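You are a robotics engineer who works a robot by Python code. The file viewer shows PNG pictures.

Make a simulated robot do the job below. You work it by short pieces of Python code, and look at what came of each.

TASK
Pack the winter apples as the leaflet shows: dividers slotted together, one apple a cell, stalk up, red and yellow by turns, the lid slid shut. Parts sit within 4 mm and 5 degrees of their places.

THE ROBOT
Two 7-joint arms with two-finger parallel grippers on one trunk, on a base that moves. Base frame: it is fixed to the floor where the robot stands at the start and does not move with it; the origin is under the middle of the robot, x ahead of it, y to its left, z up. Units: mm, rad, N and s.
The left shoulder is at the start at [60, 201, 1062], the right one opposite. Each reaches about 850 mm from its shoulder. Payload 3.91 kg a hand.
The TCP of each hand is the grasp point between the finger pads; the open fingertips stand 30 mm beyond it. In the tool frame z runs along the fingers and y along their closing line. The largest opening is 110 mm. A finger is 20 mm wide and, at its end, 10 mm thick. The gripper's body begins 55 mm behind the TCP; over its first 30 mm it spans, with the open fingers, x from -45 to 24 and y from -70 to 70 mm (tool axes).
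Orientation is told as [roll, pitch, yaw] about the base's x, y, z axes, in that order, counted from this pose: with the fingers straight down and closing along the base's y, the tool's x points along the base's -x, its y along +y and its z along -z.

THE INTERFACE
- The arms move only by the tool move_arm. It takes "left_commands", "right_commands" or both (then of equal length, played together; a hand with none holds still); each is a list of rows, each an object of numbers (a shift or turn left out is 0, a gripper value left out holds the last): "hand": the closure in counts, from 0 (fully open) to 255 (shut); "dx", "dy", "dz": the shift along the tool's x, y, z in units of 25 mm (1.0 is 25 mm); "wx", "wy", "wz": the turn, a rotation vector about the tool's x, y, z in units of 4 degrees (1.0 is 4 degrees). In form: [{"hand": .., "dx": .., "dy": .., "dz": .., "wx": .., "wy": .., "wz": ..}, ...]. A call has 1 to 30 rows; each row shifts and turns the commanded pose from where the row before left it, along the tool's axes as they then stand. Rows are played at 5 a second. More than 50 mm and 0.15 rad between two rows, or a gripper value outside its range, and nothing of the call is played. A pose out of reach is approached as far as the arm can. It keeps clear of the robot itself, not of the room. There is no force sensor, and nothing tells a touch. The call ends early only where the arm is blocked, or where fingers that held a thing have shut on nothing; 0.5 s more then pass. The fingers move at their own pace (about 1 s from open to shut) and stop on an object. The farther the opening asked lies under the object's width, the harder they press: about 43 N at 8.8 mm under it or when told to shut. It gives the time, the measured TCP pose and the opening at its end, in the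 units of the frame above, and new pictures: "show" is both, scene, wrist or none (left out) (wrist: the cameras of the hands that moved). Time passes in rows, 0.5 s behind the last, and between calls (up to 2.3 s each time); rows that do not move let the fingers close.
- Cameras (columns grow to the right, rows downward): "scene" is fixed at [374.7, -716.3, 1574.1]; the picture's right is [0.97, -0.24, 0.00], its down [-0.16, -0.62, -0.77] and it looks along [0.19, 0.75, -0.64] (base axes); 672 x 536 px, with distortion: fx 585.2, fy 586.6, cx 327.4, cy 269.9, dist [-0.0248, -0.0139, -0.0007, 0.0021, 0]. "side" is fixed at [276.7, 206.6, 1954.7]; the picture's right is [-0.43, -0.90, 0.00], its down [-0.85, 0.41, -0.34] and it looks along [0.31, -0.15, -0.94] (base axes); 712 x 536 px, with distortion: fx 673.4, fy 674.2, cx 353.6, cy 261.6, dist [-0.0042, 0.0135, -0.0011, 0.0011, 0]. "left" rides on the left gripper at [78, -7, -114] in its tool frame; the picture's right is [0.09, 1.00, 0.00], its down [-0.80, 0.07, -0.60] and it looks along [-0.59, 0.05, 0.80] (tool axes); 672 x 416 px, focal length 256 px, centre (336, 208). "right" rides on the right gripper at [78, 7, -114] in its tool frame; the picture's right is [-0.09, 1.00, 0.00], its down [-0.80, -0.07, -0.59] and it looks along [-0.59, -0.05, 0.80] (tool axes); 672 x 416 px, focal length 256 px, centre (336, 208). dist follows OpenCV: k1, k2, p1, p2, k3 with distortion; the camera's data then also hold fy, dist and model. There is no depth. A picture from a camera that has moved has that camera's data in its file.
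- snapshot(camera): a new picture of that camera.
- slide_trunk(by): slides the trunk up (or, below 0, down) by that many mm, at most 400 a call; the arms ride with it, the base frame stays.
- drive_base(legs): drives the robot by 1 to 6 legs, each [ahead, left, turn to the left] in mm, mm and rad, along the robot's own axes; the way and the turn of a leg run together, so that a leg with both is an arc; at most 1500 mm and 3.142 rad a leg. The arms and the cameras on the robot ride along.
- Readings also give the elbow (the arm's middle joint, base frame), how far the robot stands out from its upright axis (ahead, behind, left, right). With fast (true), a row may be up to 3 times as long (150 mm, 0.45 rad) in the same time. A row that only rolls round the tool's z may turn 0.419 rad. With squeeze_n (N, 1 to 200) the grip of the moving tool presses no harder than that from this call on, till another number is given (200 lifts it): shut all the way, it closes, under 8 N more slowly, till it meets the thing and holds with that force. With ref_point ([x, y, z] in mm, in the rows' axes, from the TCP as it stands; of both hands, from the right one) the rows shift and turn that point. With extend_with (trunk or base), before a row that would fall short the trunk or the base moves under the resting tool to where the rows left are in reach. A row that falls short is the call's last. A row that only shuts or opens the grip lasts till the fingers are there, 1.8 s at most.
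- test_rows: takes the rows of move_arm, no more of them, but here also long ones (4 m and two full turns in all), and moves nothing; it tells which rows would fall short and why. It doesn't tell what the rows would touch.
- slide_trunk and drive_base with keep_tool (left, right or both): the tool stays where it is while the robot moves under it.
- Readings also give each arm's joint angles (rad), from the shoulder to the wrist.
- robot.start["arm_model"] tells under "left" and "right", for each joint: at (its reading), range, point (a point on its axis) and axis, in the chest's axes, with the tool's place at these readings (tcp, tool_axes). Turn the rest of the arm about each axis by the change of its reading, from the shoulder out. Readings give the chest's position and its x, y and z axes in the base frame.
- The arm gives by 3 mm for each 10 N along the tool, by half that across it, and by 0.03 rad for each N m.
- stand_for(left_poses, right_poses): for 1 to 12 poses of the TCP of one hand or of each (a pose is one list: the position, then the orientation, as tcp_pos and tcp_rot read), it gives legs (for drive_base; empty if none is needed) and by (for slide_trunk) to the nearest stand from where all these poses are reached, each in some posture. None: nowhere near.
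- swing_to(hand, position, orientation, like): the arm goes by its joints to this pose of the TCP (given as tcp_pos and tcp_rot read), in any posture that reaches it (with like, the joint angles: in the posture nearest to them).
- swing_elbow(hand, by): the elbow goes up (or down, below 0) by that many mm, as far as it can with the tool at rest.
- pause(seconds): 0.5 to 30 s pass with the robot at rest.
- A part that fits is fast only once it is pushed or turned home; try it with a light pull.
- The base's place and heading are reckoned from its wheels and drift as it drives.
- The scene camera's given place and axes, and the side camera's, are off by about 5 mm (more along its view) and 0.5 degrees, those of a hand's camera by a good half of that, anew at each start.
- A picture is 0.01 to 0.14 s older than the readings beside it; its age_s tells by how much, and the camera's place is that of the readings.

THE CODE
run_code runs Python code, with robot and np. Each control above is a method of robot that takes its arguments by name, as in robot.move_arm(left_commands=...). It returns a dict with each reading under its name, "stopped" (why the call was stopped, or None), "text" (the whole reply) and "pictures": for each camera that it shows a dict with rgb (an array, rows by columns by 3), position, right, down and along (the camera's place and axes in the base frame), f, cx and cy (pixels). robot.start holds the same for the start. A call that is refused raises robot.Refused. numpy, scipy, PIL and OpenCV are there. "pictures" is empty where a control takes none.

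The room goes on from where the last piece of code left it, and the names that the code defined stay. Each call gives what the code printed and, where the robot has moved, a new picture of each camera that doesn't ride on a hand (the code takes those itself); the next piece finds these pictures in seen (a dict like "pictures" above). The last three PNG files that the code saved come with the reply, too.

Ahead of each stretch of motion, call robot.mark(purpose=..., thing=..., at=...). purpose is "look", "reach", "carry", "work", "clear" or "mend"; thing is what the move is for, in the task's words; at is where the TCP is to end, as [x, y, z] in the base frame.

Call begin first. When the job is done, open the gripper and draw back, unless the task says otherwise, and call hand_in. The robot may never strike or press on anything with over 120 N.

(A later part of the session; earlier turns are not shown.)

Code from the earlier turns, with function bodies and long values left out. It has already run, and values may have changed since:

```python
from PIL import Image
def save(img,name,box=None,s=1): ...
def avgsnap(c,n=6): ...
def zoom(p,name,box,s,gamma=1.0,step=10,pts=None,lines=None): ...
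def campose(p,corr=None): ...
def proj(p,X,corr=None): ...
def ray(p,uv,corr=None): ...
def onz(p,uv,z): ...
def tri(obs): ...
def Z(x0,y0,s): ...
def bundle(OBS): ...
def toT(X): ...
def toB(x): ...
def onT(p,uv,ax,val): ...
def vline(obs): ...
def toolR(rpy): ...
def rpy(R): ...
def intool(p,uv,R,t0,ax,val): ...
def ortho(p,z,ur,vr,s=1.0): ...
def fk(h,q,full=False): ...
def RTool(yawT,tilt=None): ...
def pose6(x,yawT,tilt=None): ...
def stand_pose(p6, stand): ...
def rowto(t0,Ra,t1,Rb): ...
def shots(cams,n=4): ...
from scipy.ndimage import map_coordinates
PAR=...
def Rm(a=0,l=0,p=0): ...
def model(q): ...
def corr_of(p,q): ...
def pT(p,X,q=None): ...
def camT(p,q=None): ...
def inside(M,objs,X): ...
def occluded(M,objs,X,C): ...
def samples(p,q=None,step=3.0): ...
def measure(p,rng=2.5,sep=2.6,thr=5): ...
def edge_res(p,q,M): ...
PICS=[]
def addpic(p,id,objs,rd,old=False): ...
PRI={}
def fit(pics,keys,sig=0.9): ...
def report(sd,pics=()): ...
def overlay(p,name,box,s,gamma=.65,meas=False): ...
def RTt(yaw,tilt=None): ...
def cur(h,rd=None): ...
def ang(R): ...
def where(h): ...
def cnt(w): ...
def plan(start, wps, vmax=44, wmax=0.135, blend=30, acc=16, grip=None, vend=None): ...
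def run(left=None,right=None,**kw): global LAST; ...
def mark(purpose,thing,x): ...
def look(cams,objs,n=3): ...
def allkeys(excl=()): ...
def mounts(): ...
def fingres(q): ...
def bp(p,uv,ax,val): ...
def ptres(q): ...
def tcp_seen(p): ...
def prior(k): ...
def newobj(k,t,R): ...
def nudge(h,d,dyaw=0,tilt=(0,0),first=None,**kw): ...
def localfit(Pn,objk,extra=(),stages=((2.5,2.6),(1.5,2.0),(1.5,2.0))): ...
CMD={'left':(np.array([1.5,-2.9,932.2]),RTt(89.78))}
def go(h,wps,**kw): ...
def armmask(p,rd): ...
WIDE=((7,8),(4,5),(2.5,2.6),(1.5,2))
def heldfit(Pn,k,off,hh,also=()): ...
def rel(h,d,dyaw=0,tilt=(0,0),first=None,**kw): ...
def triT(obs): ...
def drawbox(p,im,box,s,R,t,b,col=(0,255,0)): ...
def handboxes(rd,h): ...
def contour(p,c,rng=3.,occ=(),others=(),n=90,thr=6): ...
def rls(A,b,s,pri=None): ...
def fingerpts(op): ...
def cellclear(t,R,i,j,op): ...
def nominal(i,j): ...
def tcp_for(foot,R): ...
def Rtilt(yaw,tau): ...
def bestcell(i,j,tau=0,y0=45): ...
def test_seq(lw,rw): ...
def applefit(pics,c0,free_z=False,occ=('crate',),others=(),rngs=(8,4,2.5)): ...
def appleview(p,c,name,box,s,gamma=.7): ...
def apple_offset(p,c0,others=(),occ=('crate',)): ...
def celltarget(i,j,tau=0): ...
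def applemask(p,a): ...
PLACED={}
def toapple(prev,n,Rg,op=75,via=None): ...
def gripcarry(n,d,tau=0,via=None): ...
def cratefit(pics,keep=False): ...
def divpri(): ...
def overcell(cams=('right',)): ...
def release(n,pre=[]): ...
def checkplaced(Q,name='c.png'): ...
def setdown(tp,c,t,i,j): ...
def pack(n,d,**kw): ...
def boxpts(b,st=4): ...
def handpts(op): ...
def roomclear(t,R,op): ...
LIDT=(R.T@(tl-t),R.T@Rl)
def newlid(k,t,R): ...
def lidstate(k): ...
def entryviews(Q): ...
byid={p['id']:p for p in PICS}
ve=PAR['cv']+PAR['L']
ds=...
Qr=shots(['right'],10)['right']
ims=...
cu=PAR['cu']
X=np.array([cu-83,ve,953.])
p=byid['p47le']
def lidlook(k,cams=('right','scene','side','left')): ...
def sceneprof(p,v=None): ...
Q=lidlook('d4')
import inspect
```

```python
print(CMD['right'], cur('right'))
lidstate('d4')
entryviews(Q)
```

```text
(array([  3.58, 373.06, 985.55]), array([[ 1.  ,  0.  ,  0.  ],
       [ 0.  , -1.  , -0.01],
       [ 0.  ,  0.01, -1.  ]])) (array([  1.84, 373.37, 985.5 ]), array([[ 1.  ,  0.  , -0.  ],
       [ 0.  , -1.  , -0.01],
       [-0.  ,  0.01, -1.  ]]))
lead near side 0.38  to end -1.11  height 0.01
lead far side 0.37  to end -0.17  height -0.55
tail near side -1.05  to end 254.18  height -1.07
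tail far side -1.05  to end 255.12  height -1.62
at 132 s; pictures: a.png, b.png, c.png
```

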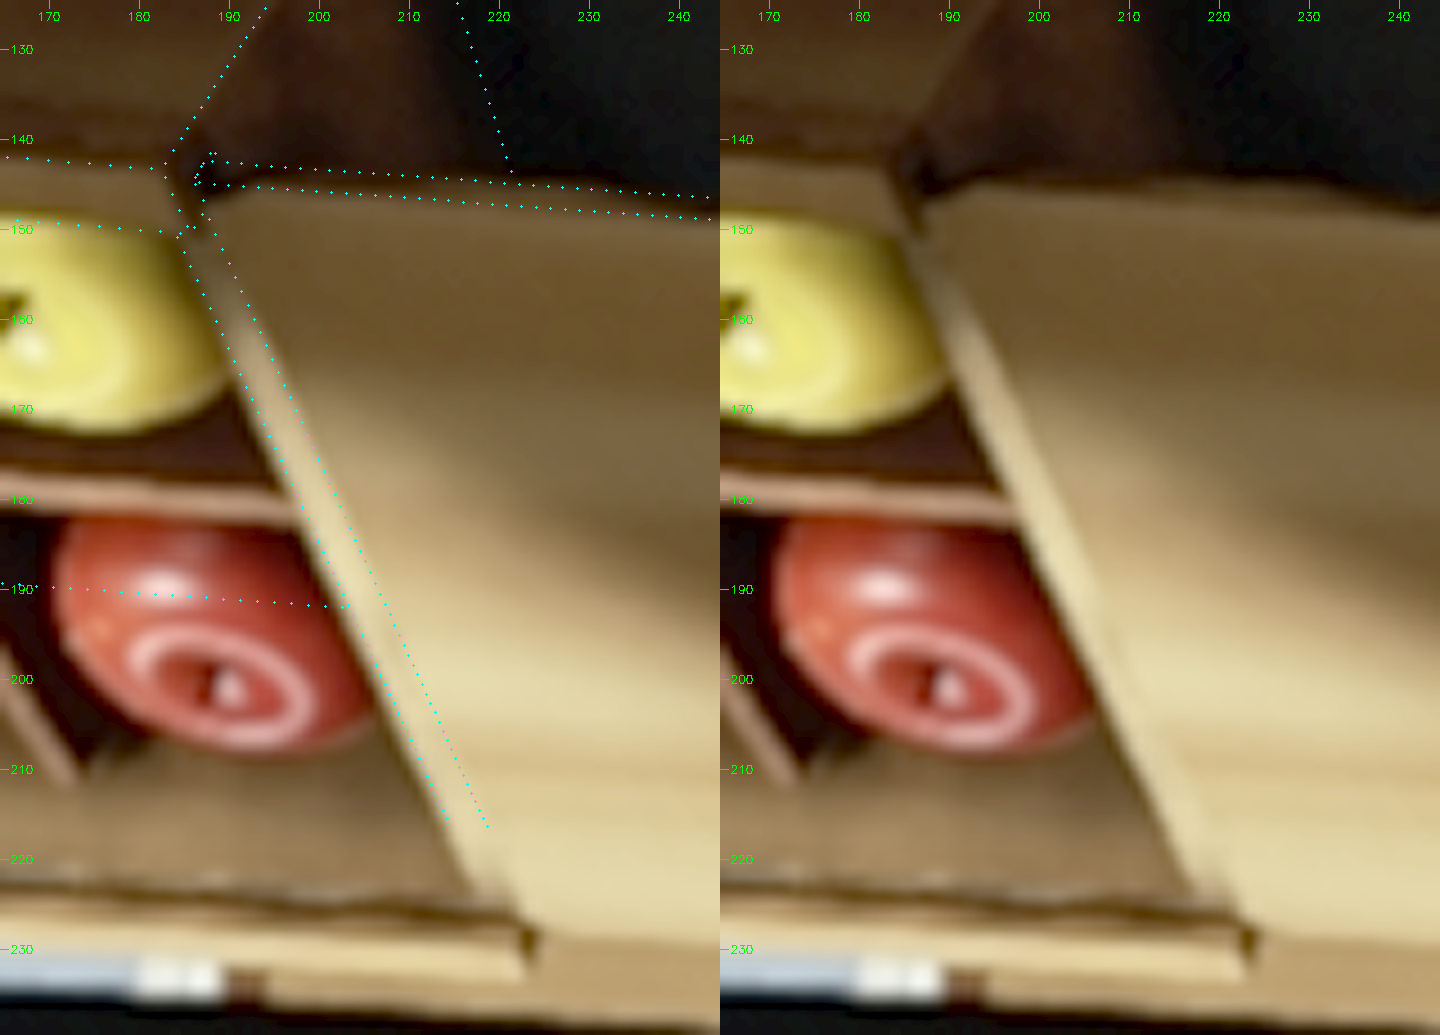

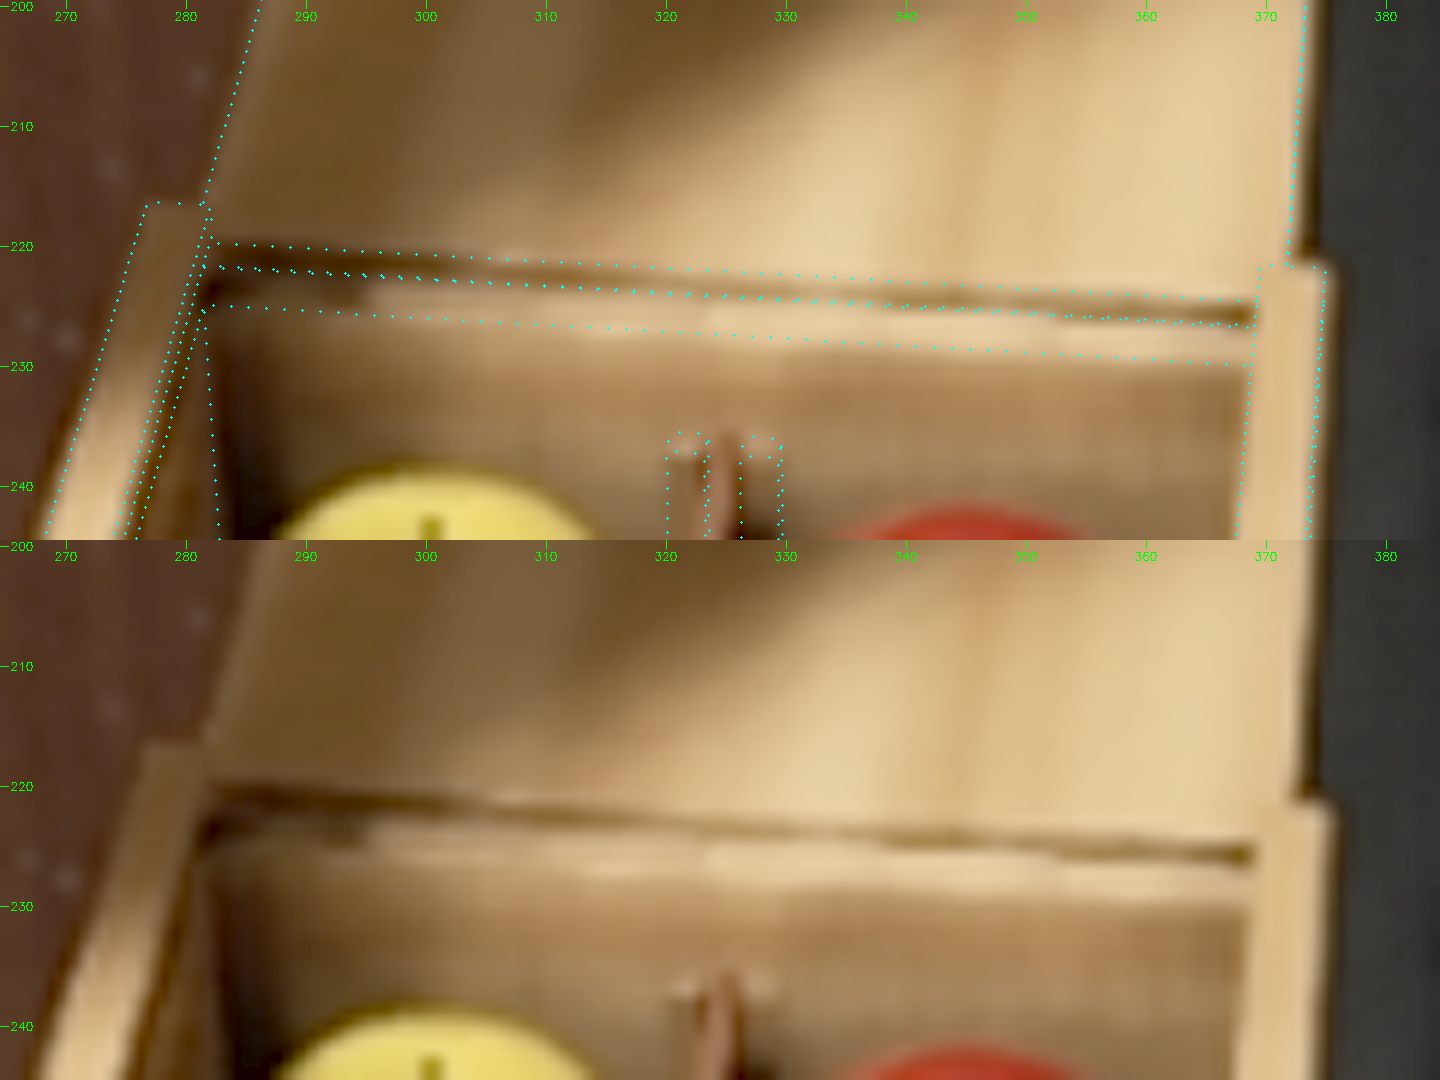

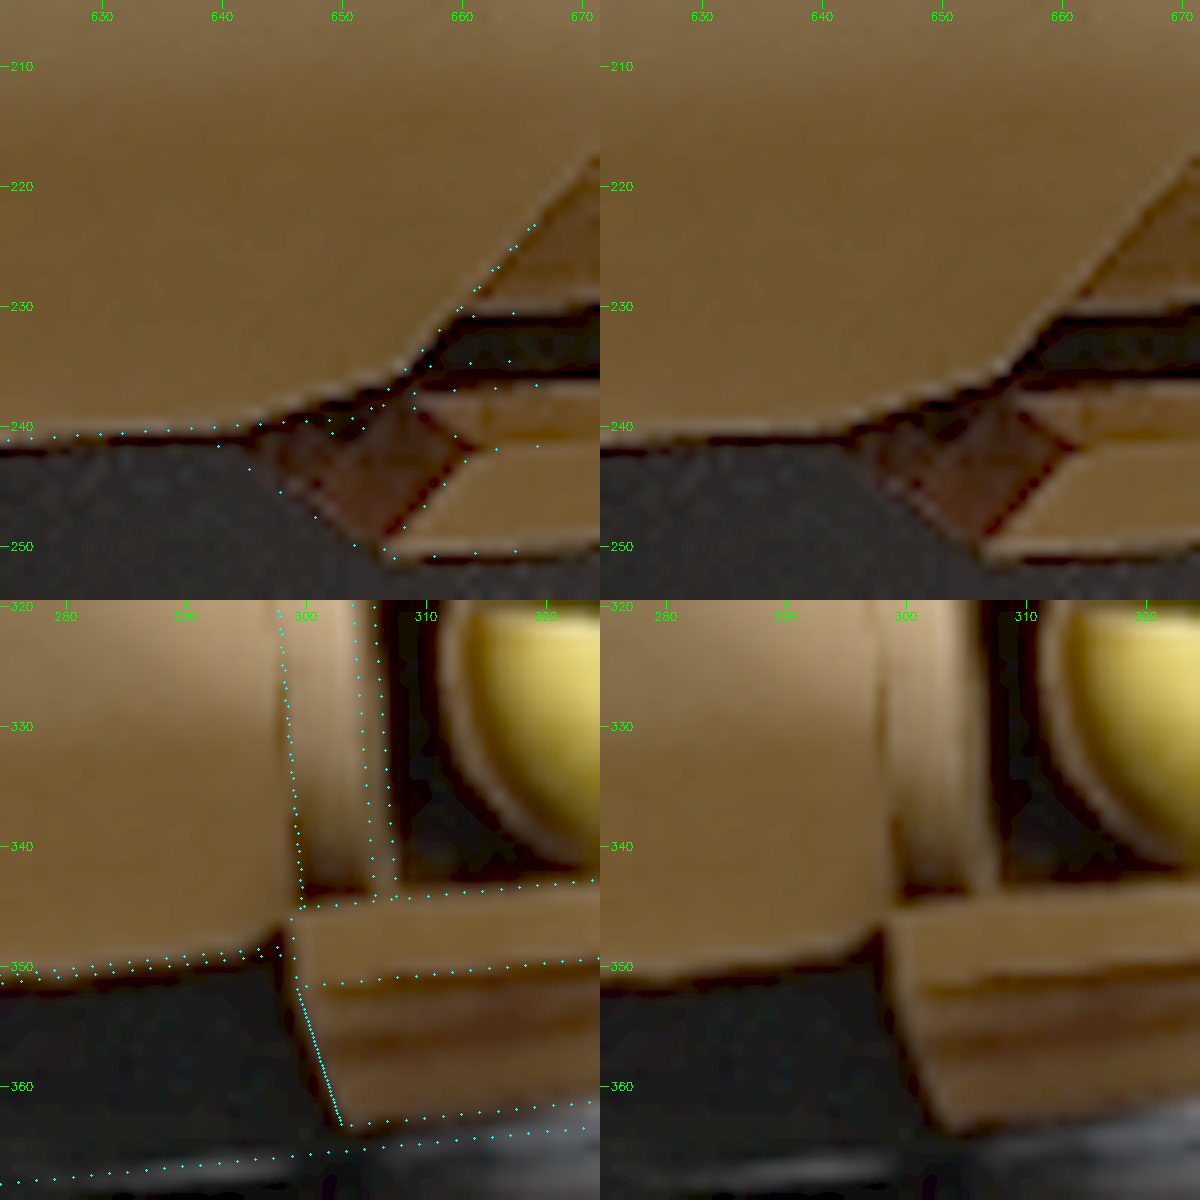

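```python
mark('work','lid',[1.2,117.3,985])
rows=rel('right',[0,-12,0.3],acc=2,vmax=3)
print(len(rows))
r=run(right=rows)
Q=lidlook('d5')
print(cratefit([Q['scene'],Q['side']]))
entryviews(Q)
```

```text
6
right [  2.45 362.19 986.3 ] [  -0.4     0.06 -179.78] open 15.1 q [-0.524, 1.138, 0.457, 0.993, -0.67, 1.4, -1.778] elbow [ -59.   60. 1246.] stopped None
["right joints allow a turn about the tool's z of: [5.236, -1.396]"]
d5u=0.24±0.28  d5v=372.14±0.19  d5z=952.31±0.38  d5a=180.25±0.09  d5r=-0.14±0.11  d5p=0.21±0.10
[('p49ri', 160, 0.17), ('p49sc', 652, 0.11), ('p49si', 478, 0.12), ('p49le', 432, 0.24)]
left seen [-179.12  298.38 1103.84] [  0.21 -13.98  -0.12]
right seen [  1.63 360.52 984.81] [  -0.4     0.29 -179.82]
lead near side 0.94  to end -13.22  height 0.39
lead far side 0.94  to end -12.54  height -0.02
tail near side -0.09  to end 242.07  height -0.56
tail far side -0.09  to end 242.75  height -0.98
['p49sc', 'p49si'] {'cu': 0.37, 'cv': -3.41, 'ca': -0.05}
None
at 133 s; pictures: scene, side, a.png, b.png, c.png
```

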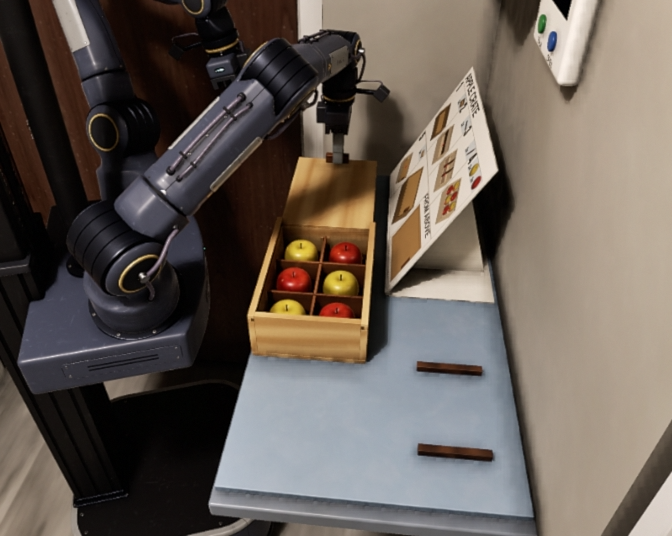

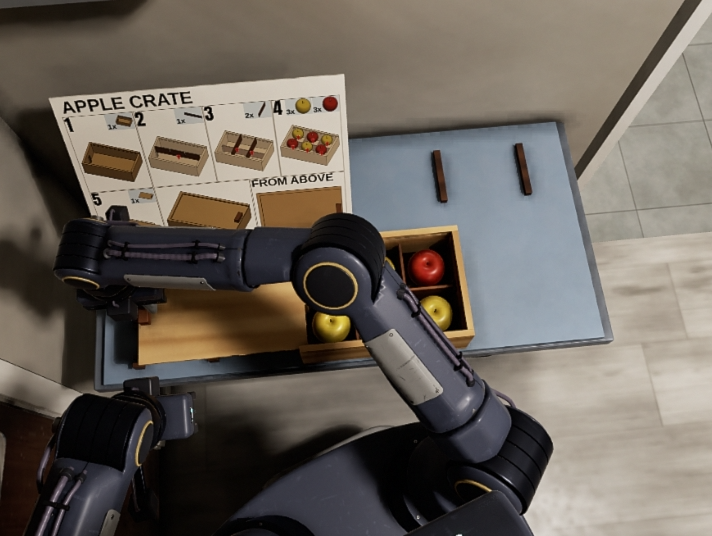

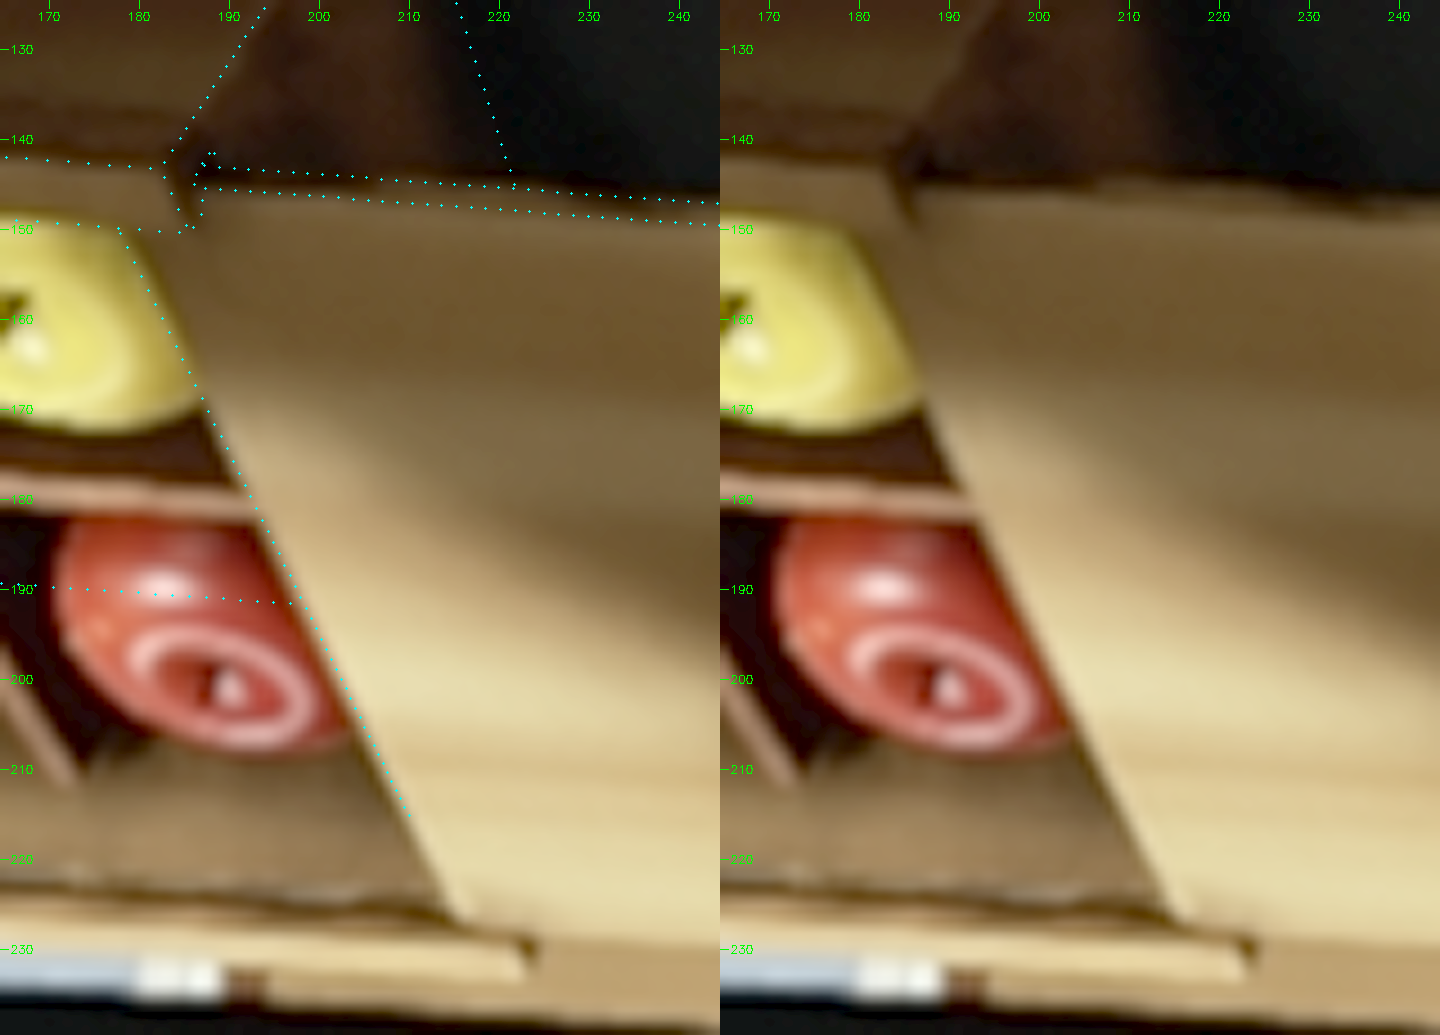

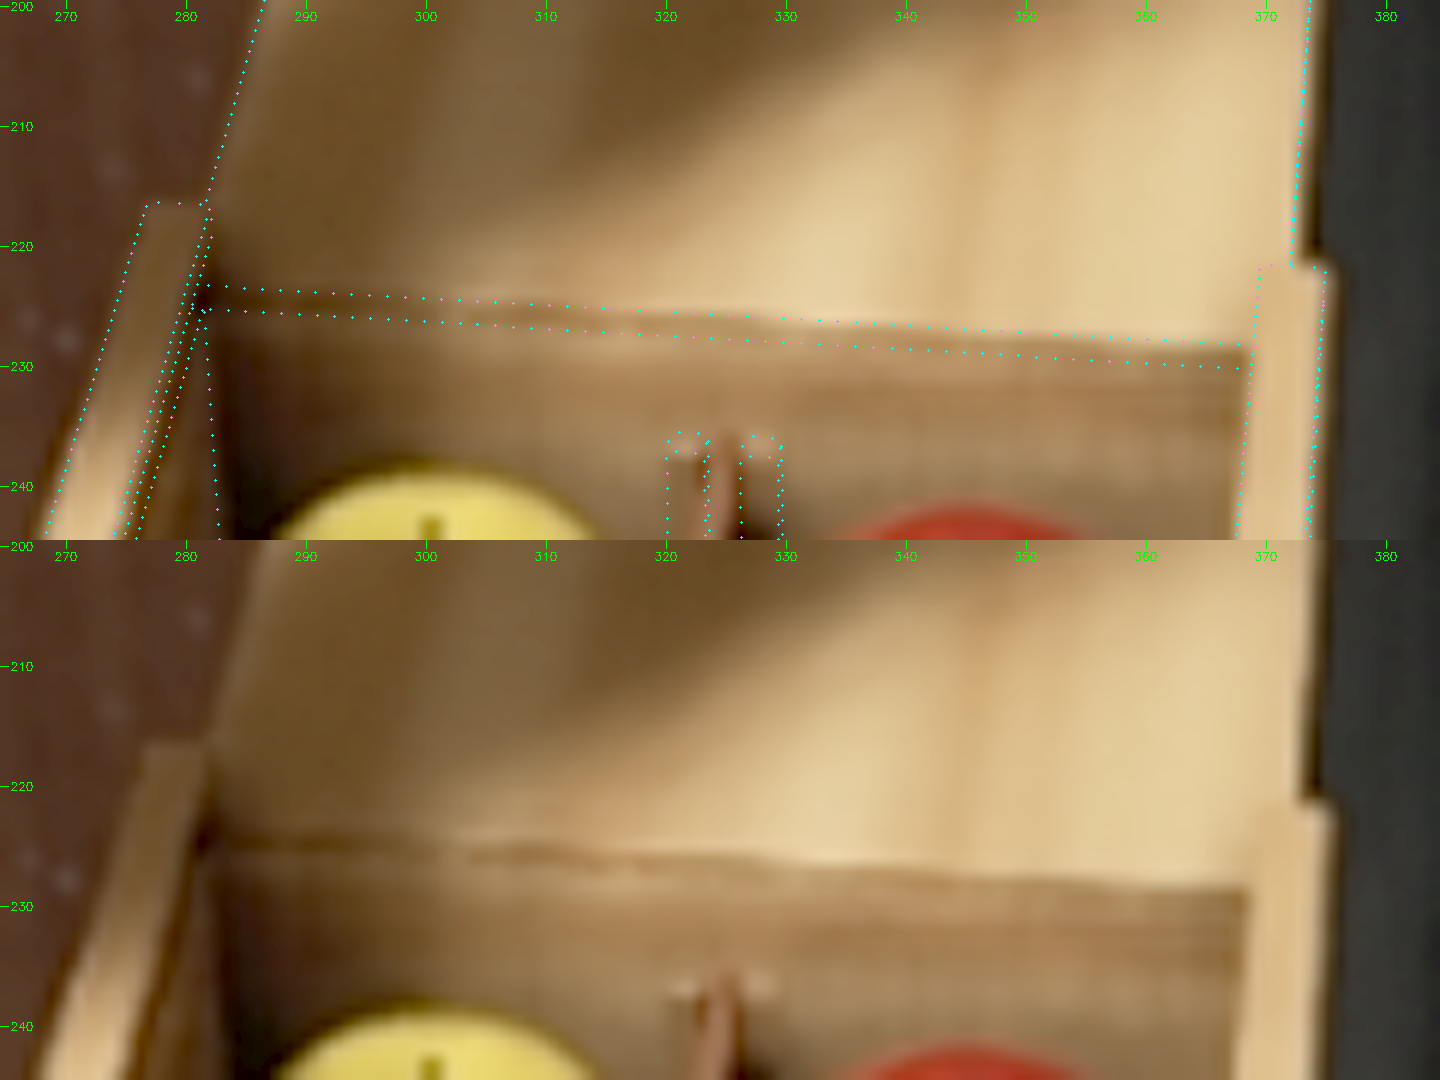

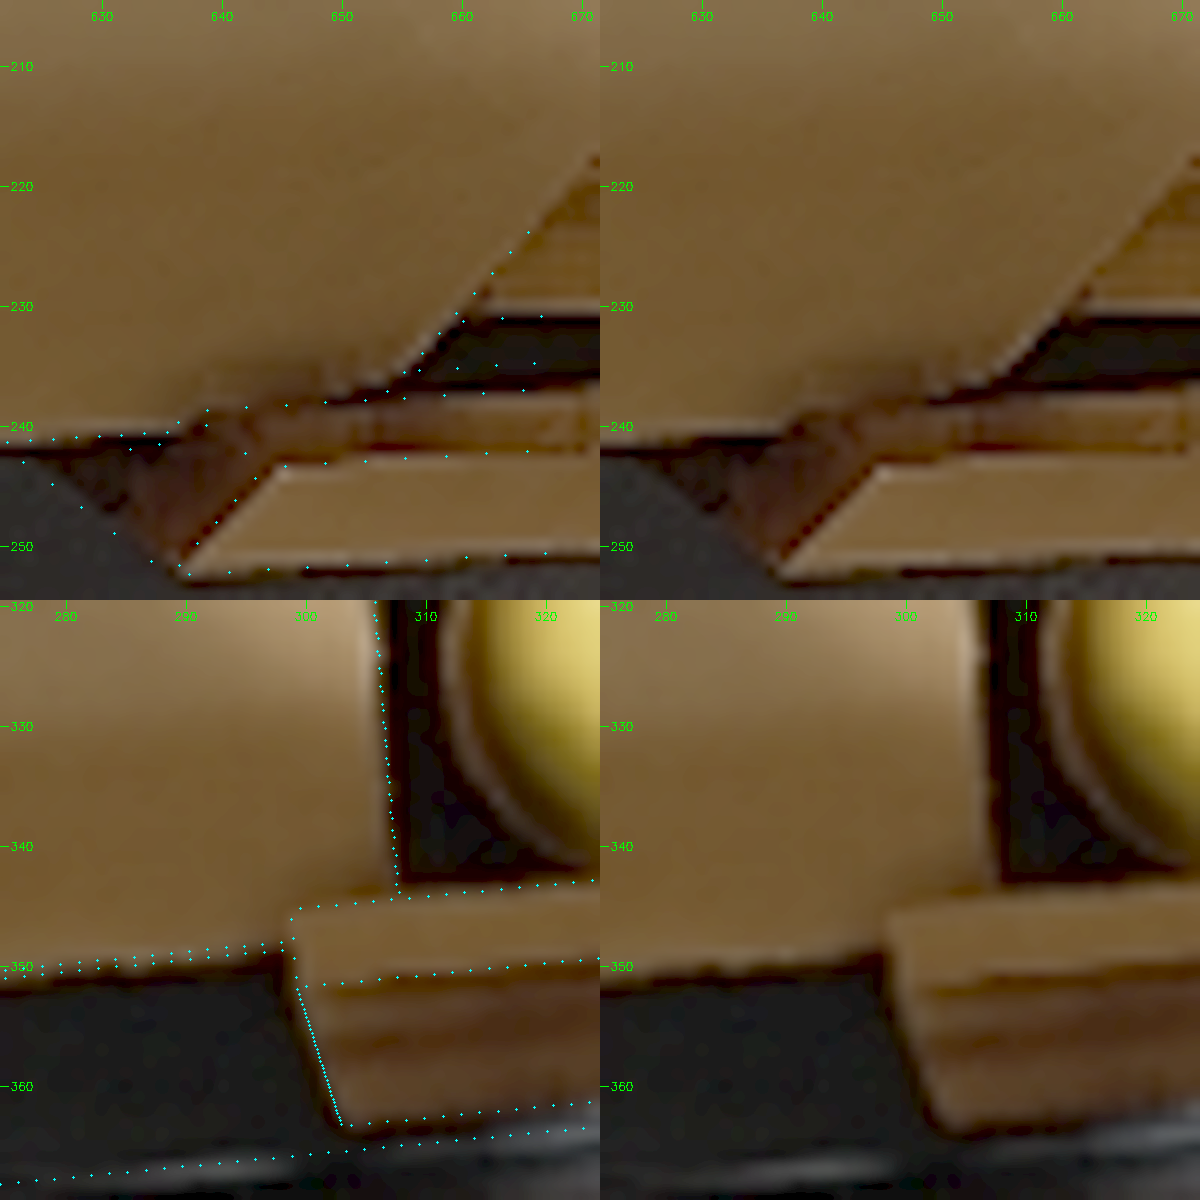

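```python
rows=rel('right',[-0.2,-100,0.3],dyaw=-0.15,acc=3,vmax=10)
print(len(rows))
r=run(right=rows)
Q=lidlook('d6')
print(cratefit([Q['scene'],Q['side']]))
from PIL import Image
Image.fromarray(Q['right']['rgb']).resize((1344,832),Image.BICUBIC).save('a.png')
Image.fromarray(Q['left']['rgb']).resize((1344,832),Image.BICUBIC).save('b.png')
```

```text
14
right [  0.46 261.27 987.4 ] [  -0.4     0.06 -179.78] open 15.1 q [-0.337, 0.881, 0.494, 1.433, -0.681, 1.248, -1.742] elbow [ -51.  -29. 1297.] stopped None
["right joints allow a turn about the tool's z of: [5.76, -1.396]"]
d6u=-1.03±0.26  d6v=272.63±0.20  d6z=952.64±0.33  d6a=180.35±0.15  d6r=-0.17±0.11  d6p=0.22±0.09
[('p50ri', 172, 0.24), ('p50sc', 658, 0.11), ('p50si', 453, 0.12), ('p50le', 389, 0.18)]
left seen [-178.99  298.02 1103.81] [  0.22 -13.97  -0.12]
right seen [ -0.13 261.32 984.62] [  -0.3     0.25 -179.85]
lead near side 0.12  to end -112.89  height 0.79
lead far side 0.12  to end -111.89  height 0.27
tail near side -1.39  to end 142.40  height -0.18
tail far side -1.39  to end 143.40  height -0.70
['p50sc', 'p50si'] {'cu': 0.44, 'cv': -3.27, 'ca': -0.1}
None
at 136 s; pictures: scene, side, a.png, b.png
```

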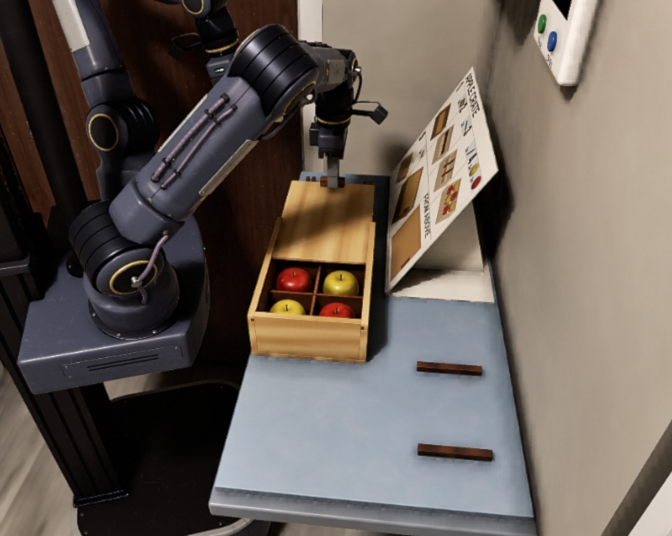

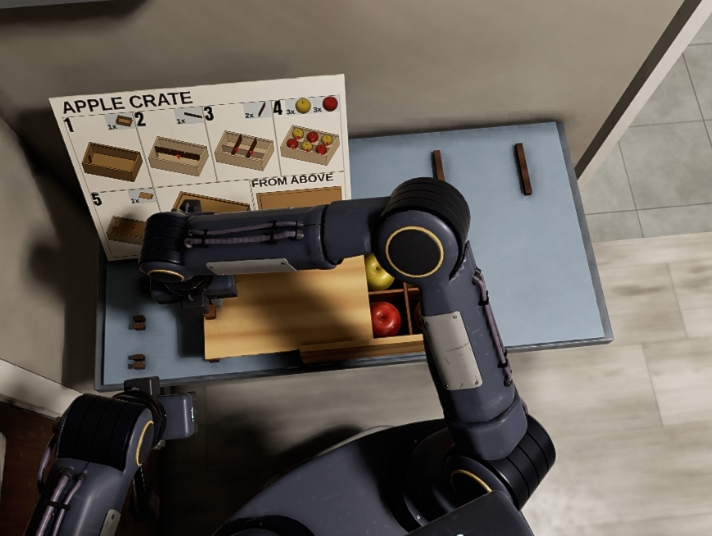

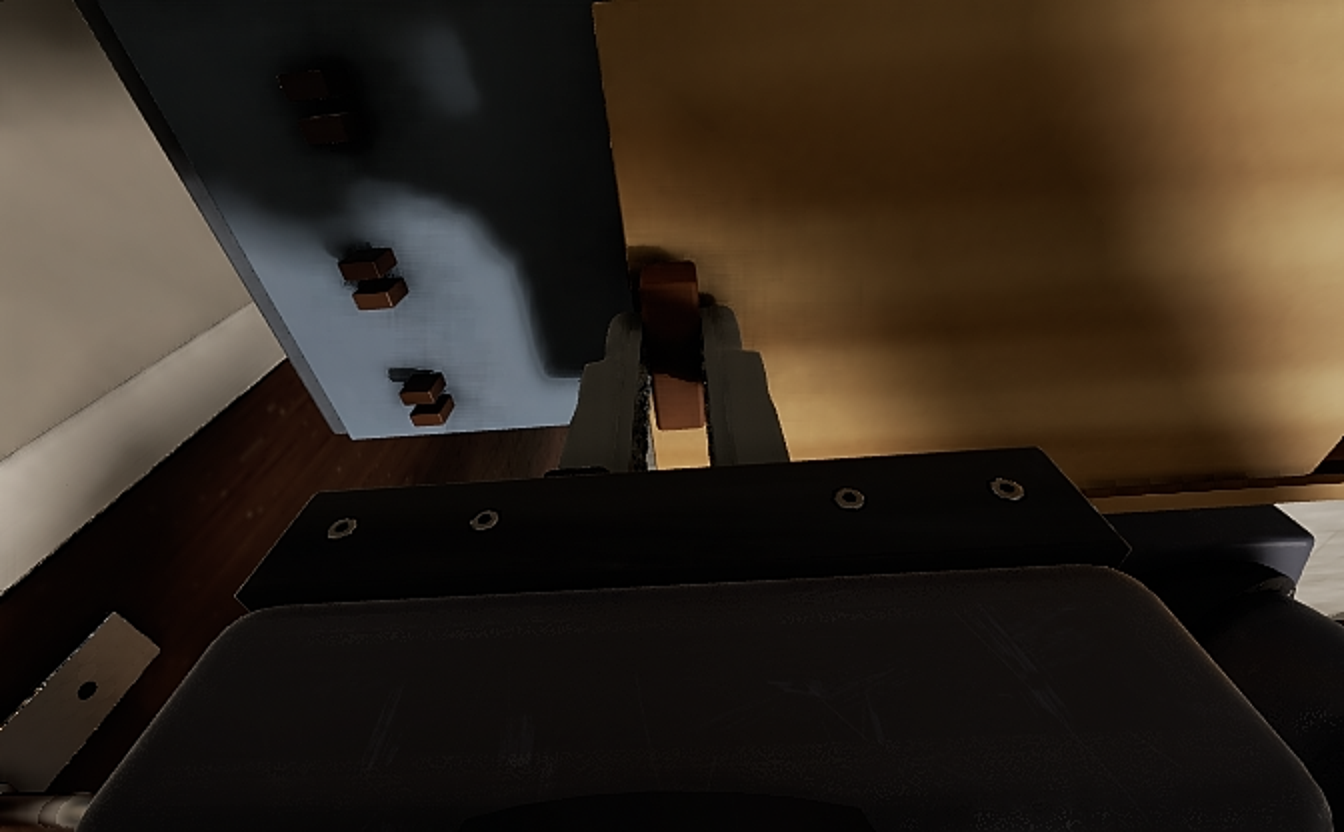

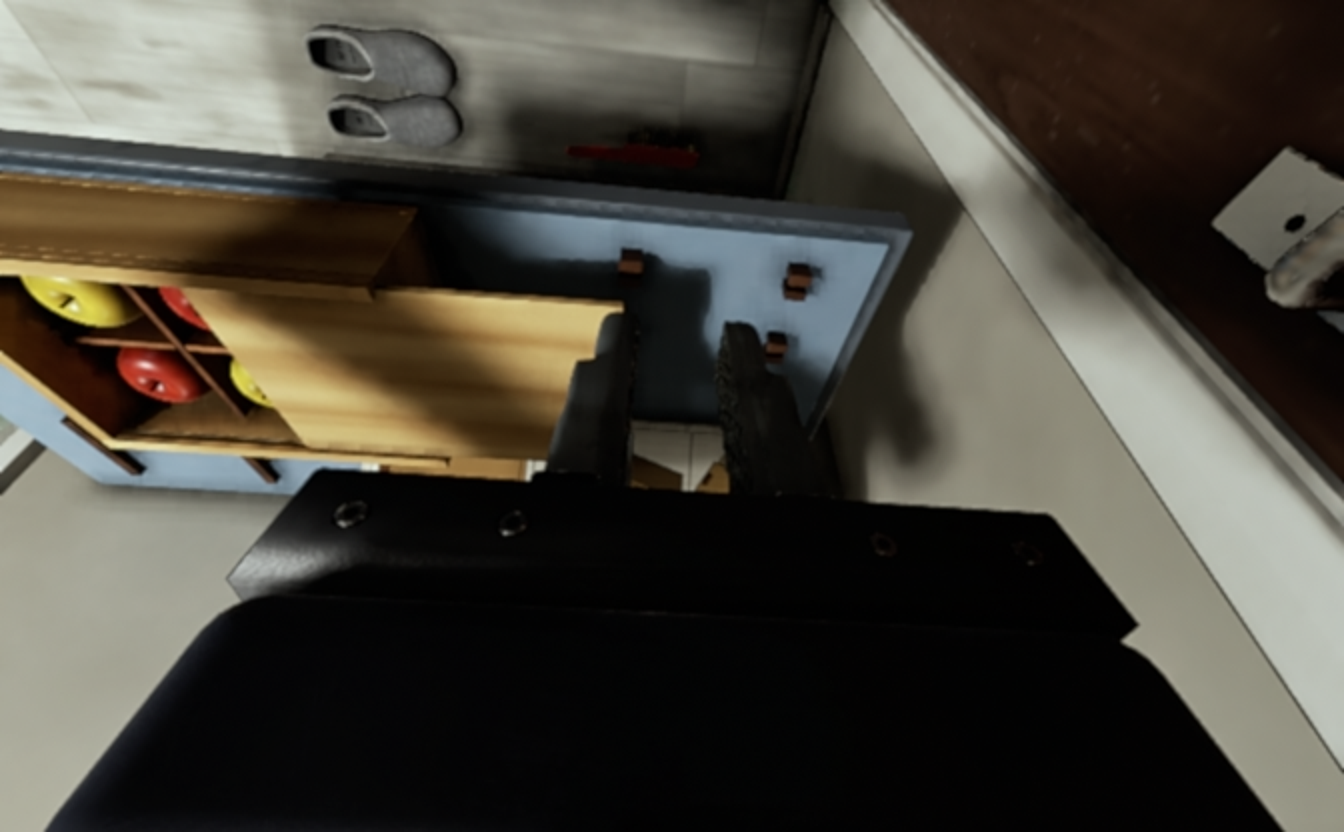

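```python
rows=rel('right',[1.0,-137,0.0],dyaw=-0.15,acc=3,vmax=12)
print(len(rows))
r=run(right=rows)
Q=lidlook('d7')
print(cratefit([Q['scene'],Q['side']]))
Image.fromarray(Q['right']['rgb']).resize((1344,832),Image.BICUBIC).save('a.png')
Image.fromarray(Q['left']['rgb']).resize((1344,832),Image.BICUBIC).save('b.png')
zoom(Q['scene'],'c.png',(235,190,395,370),6)
```

```text
16
right [  3.75 124.34 987.2 ] [  -0.17   -0.23 -179.84] open 15.1 q [-0.066, 0.557, 0.511, 1.843, -0.646, 1.096, -1.868] elbow [ -82. -141. 1337.] stopped None
["right joints allow a turn about the tool's z of: [6.283, -1.571]"]
d7u=0.81±0.71  d7v=135.41±0.22  d7z=953.23±0.44  d7a=180.03±0.16  d7r=0.12±0.11  d7p=0.07±0.10
[('p51ri', 174, 0.17), ('p51sc', 547, 0.08), ('p51si', 482, 0.13), ('p51le', 415, 0.19)]
left seen [-179.07  297.79 1103.64] [  0.24 -14.01  -0.11]
right seen [  1.09 123.65 986.11] [  -0.18   -0.01 -180.  ]
lead near side 0.49  to end -249.63  height 0.29
lead far side 0.49  to end -249.59  height 0.65
tail near side 0.43  to end 5.67  height -0.04
tail far side 0.43  to end 5.71  height 0.33
['p51sc', 'p51si'] {'cu': 0.49, 'cv': -3.44, 'ca': -0.04}
None
at 140 s; pictures: scene, side, a.png, b.png, c.png
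```

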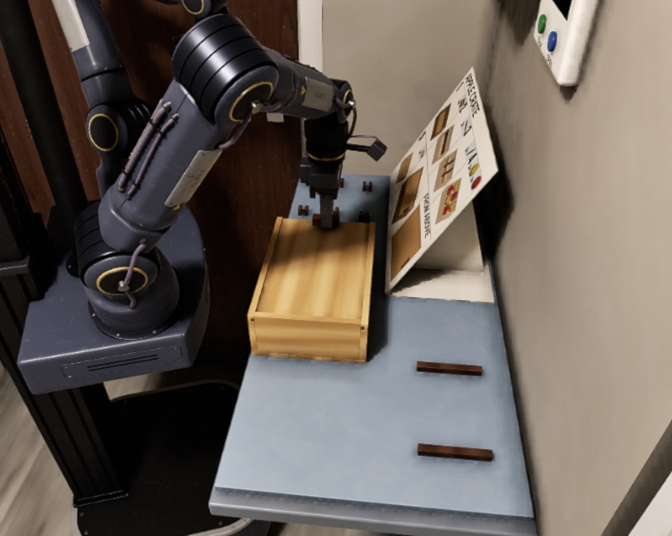

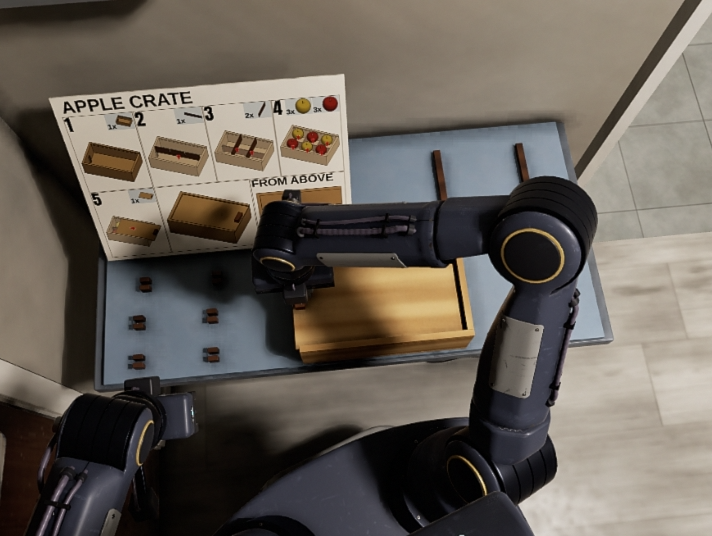

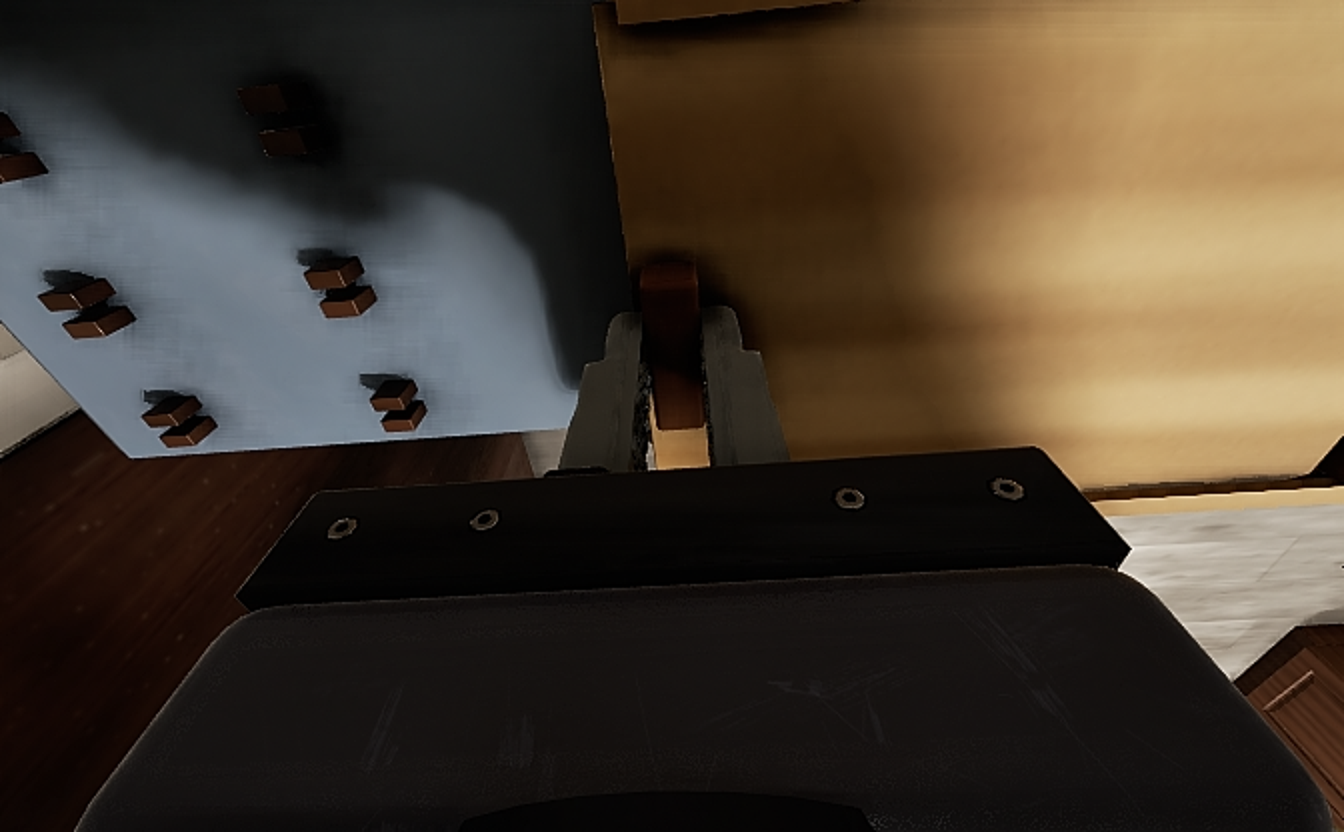

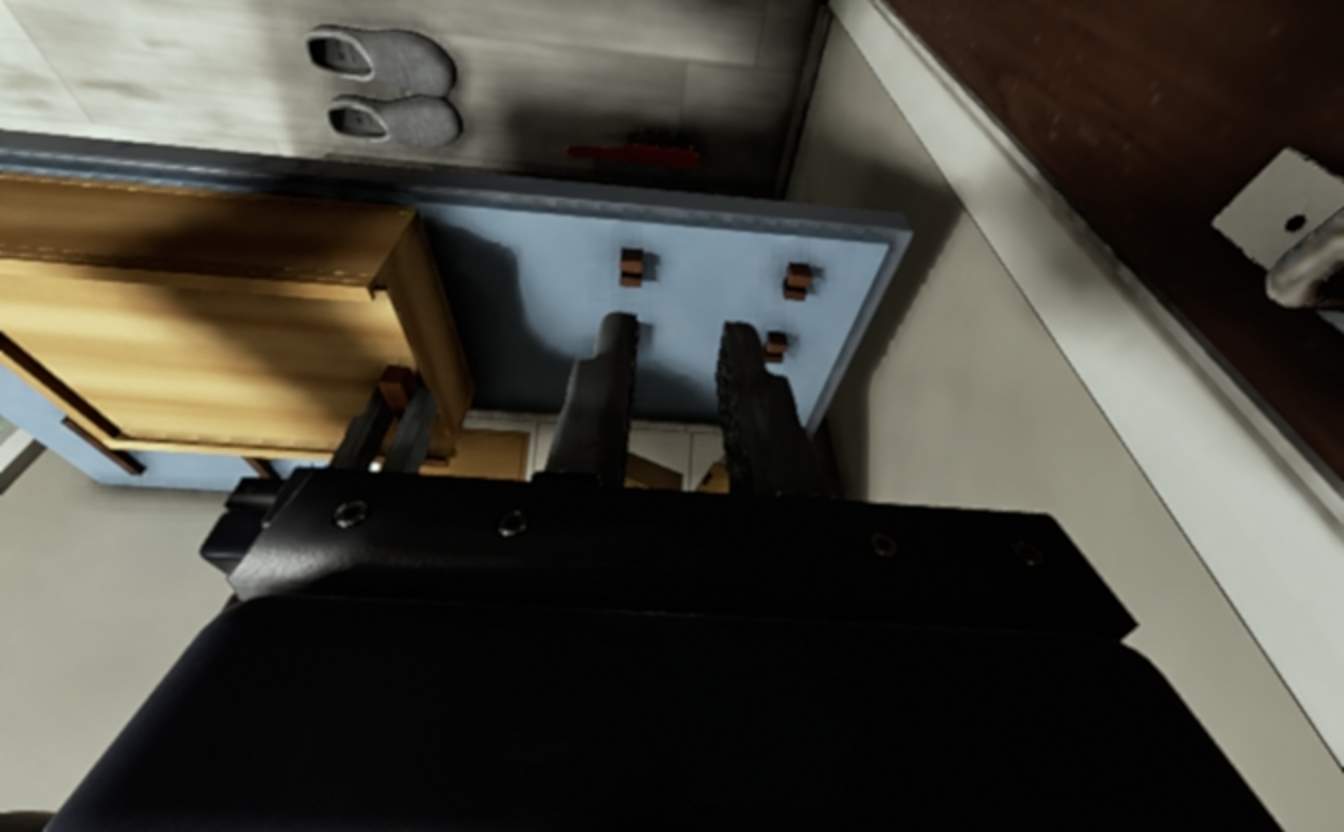

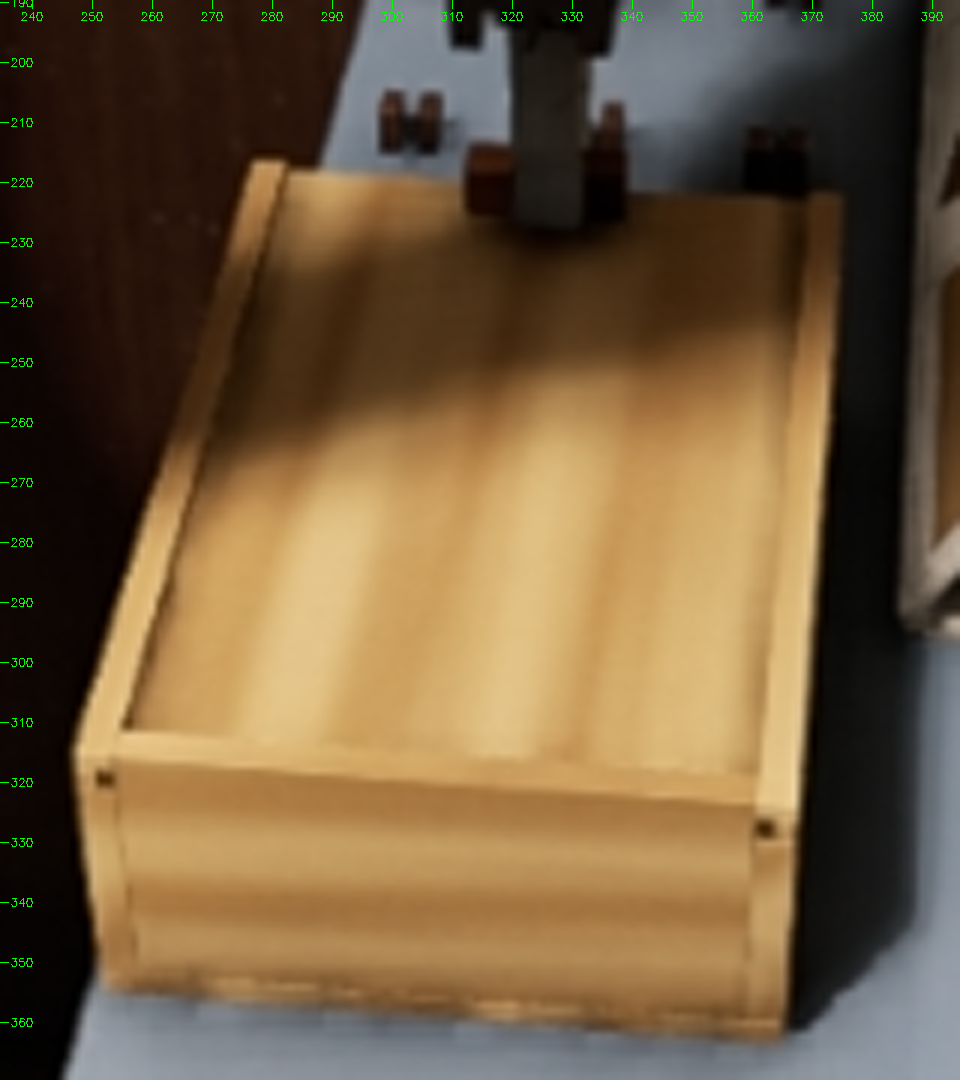

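```python
rows=rel('right',[0,-7.8,0.0],acc=1.5,vmax=2)
print(len(rows))
r=run(right=rows)
Q=lidlook('d8')
print(cratefit([Q['scene'],Q['side']]))
Image.fromarray(Q['right']['rgb']).resize((1344,832),Image.BICUBIC).save('a.png')
Image.fromarray(Q['left']['rgb']).resize((1344,832),Image.BICUBIC).save('b.png')
zoom(Q['side'],'c.png',(280,240,490,380),6)
```

```text
5
right [  3.15 116.45 987.8 ] [ -0.23   0.11 179.99] open 15.1 q [-0.049, 0.541, 0.513, 1.859, -0.641, 1.093, -1.883] elbow [ -81. -149. 1335.] stopped None
["right joints allow a turn about the tool's z of: [6.283, -1.571]"]
d8u=0.11±0.54  d8v=128.90±0.28  d8z=952.88±0.48  d8a=179.55±0.44  d8r=-0.22±0.12  d8p=-0.02±0.11
[('p52ri', 165, 0.21), ('p52sc', 538, 0.09), ('p52si', 467, 0.13), ('p52le', 391, 0.21)]
left seen [-178.98  298.34 1103.4 ] [  0.21 -14.01  -0.11]
right seen [  1.95 117.25 985.99] [  -0.09    0.17 -179.83]
lead near side -2.37  to end -255.42  height 0.06
lead far side -2.37  to end -256.80  height -0.60
tail near side -0.28  to end -0.13  height 0.13
tail far side -0.29  to end -1.51  height -0.53
['p52sc', 'p52si'] {'cu': 0.58, 'cv': -3.76, 'ca': -0.05}
None
at 141 s; pictures: scene, side, a.png, b.png, c.png
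```

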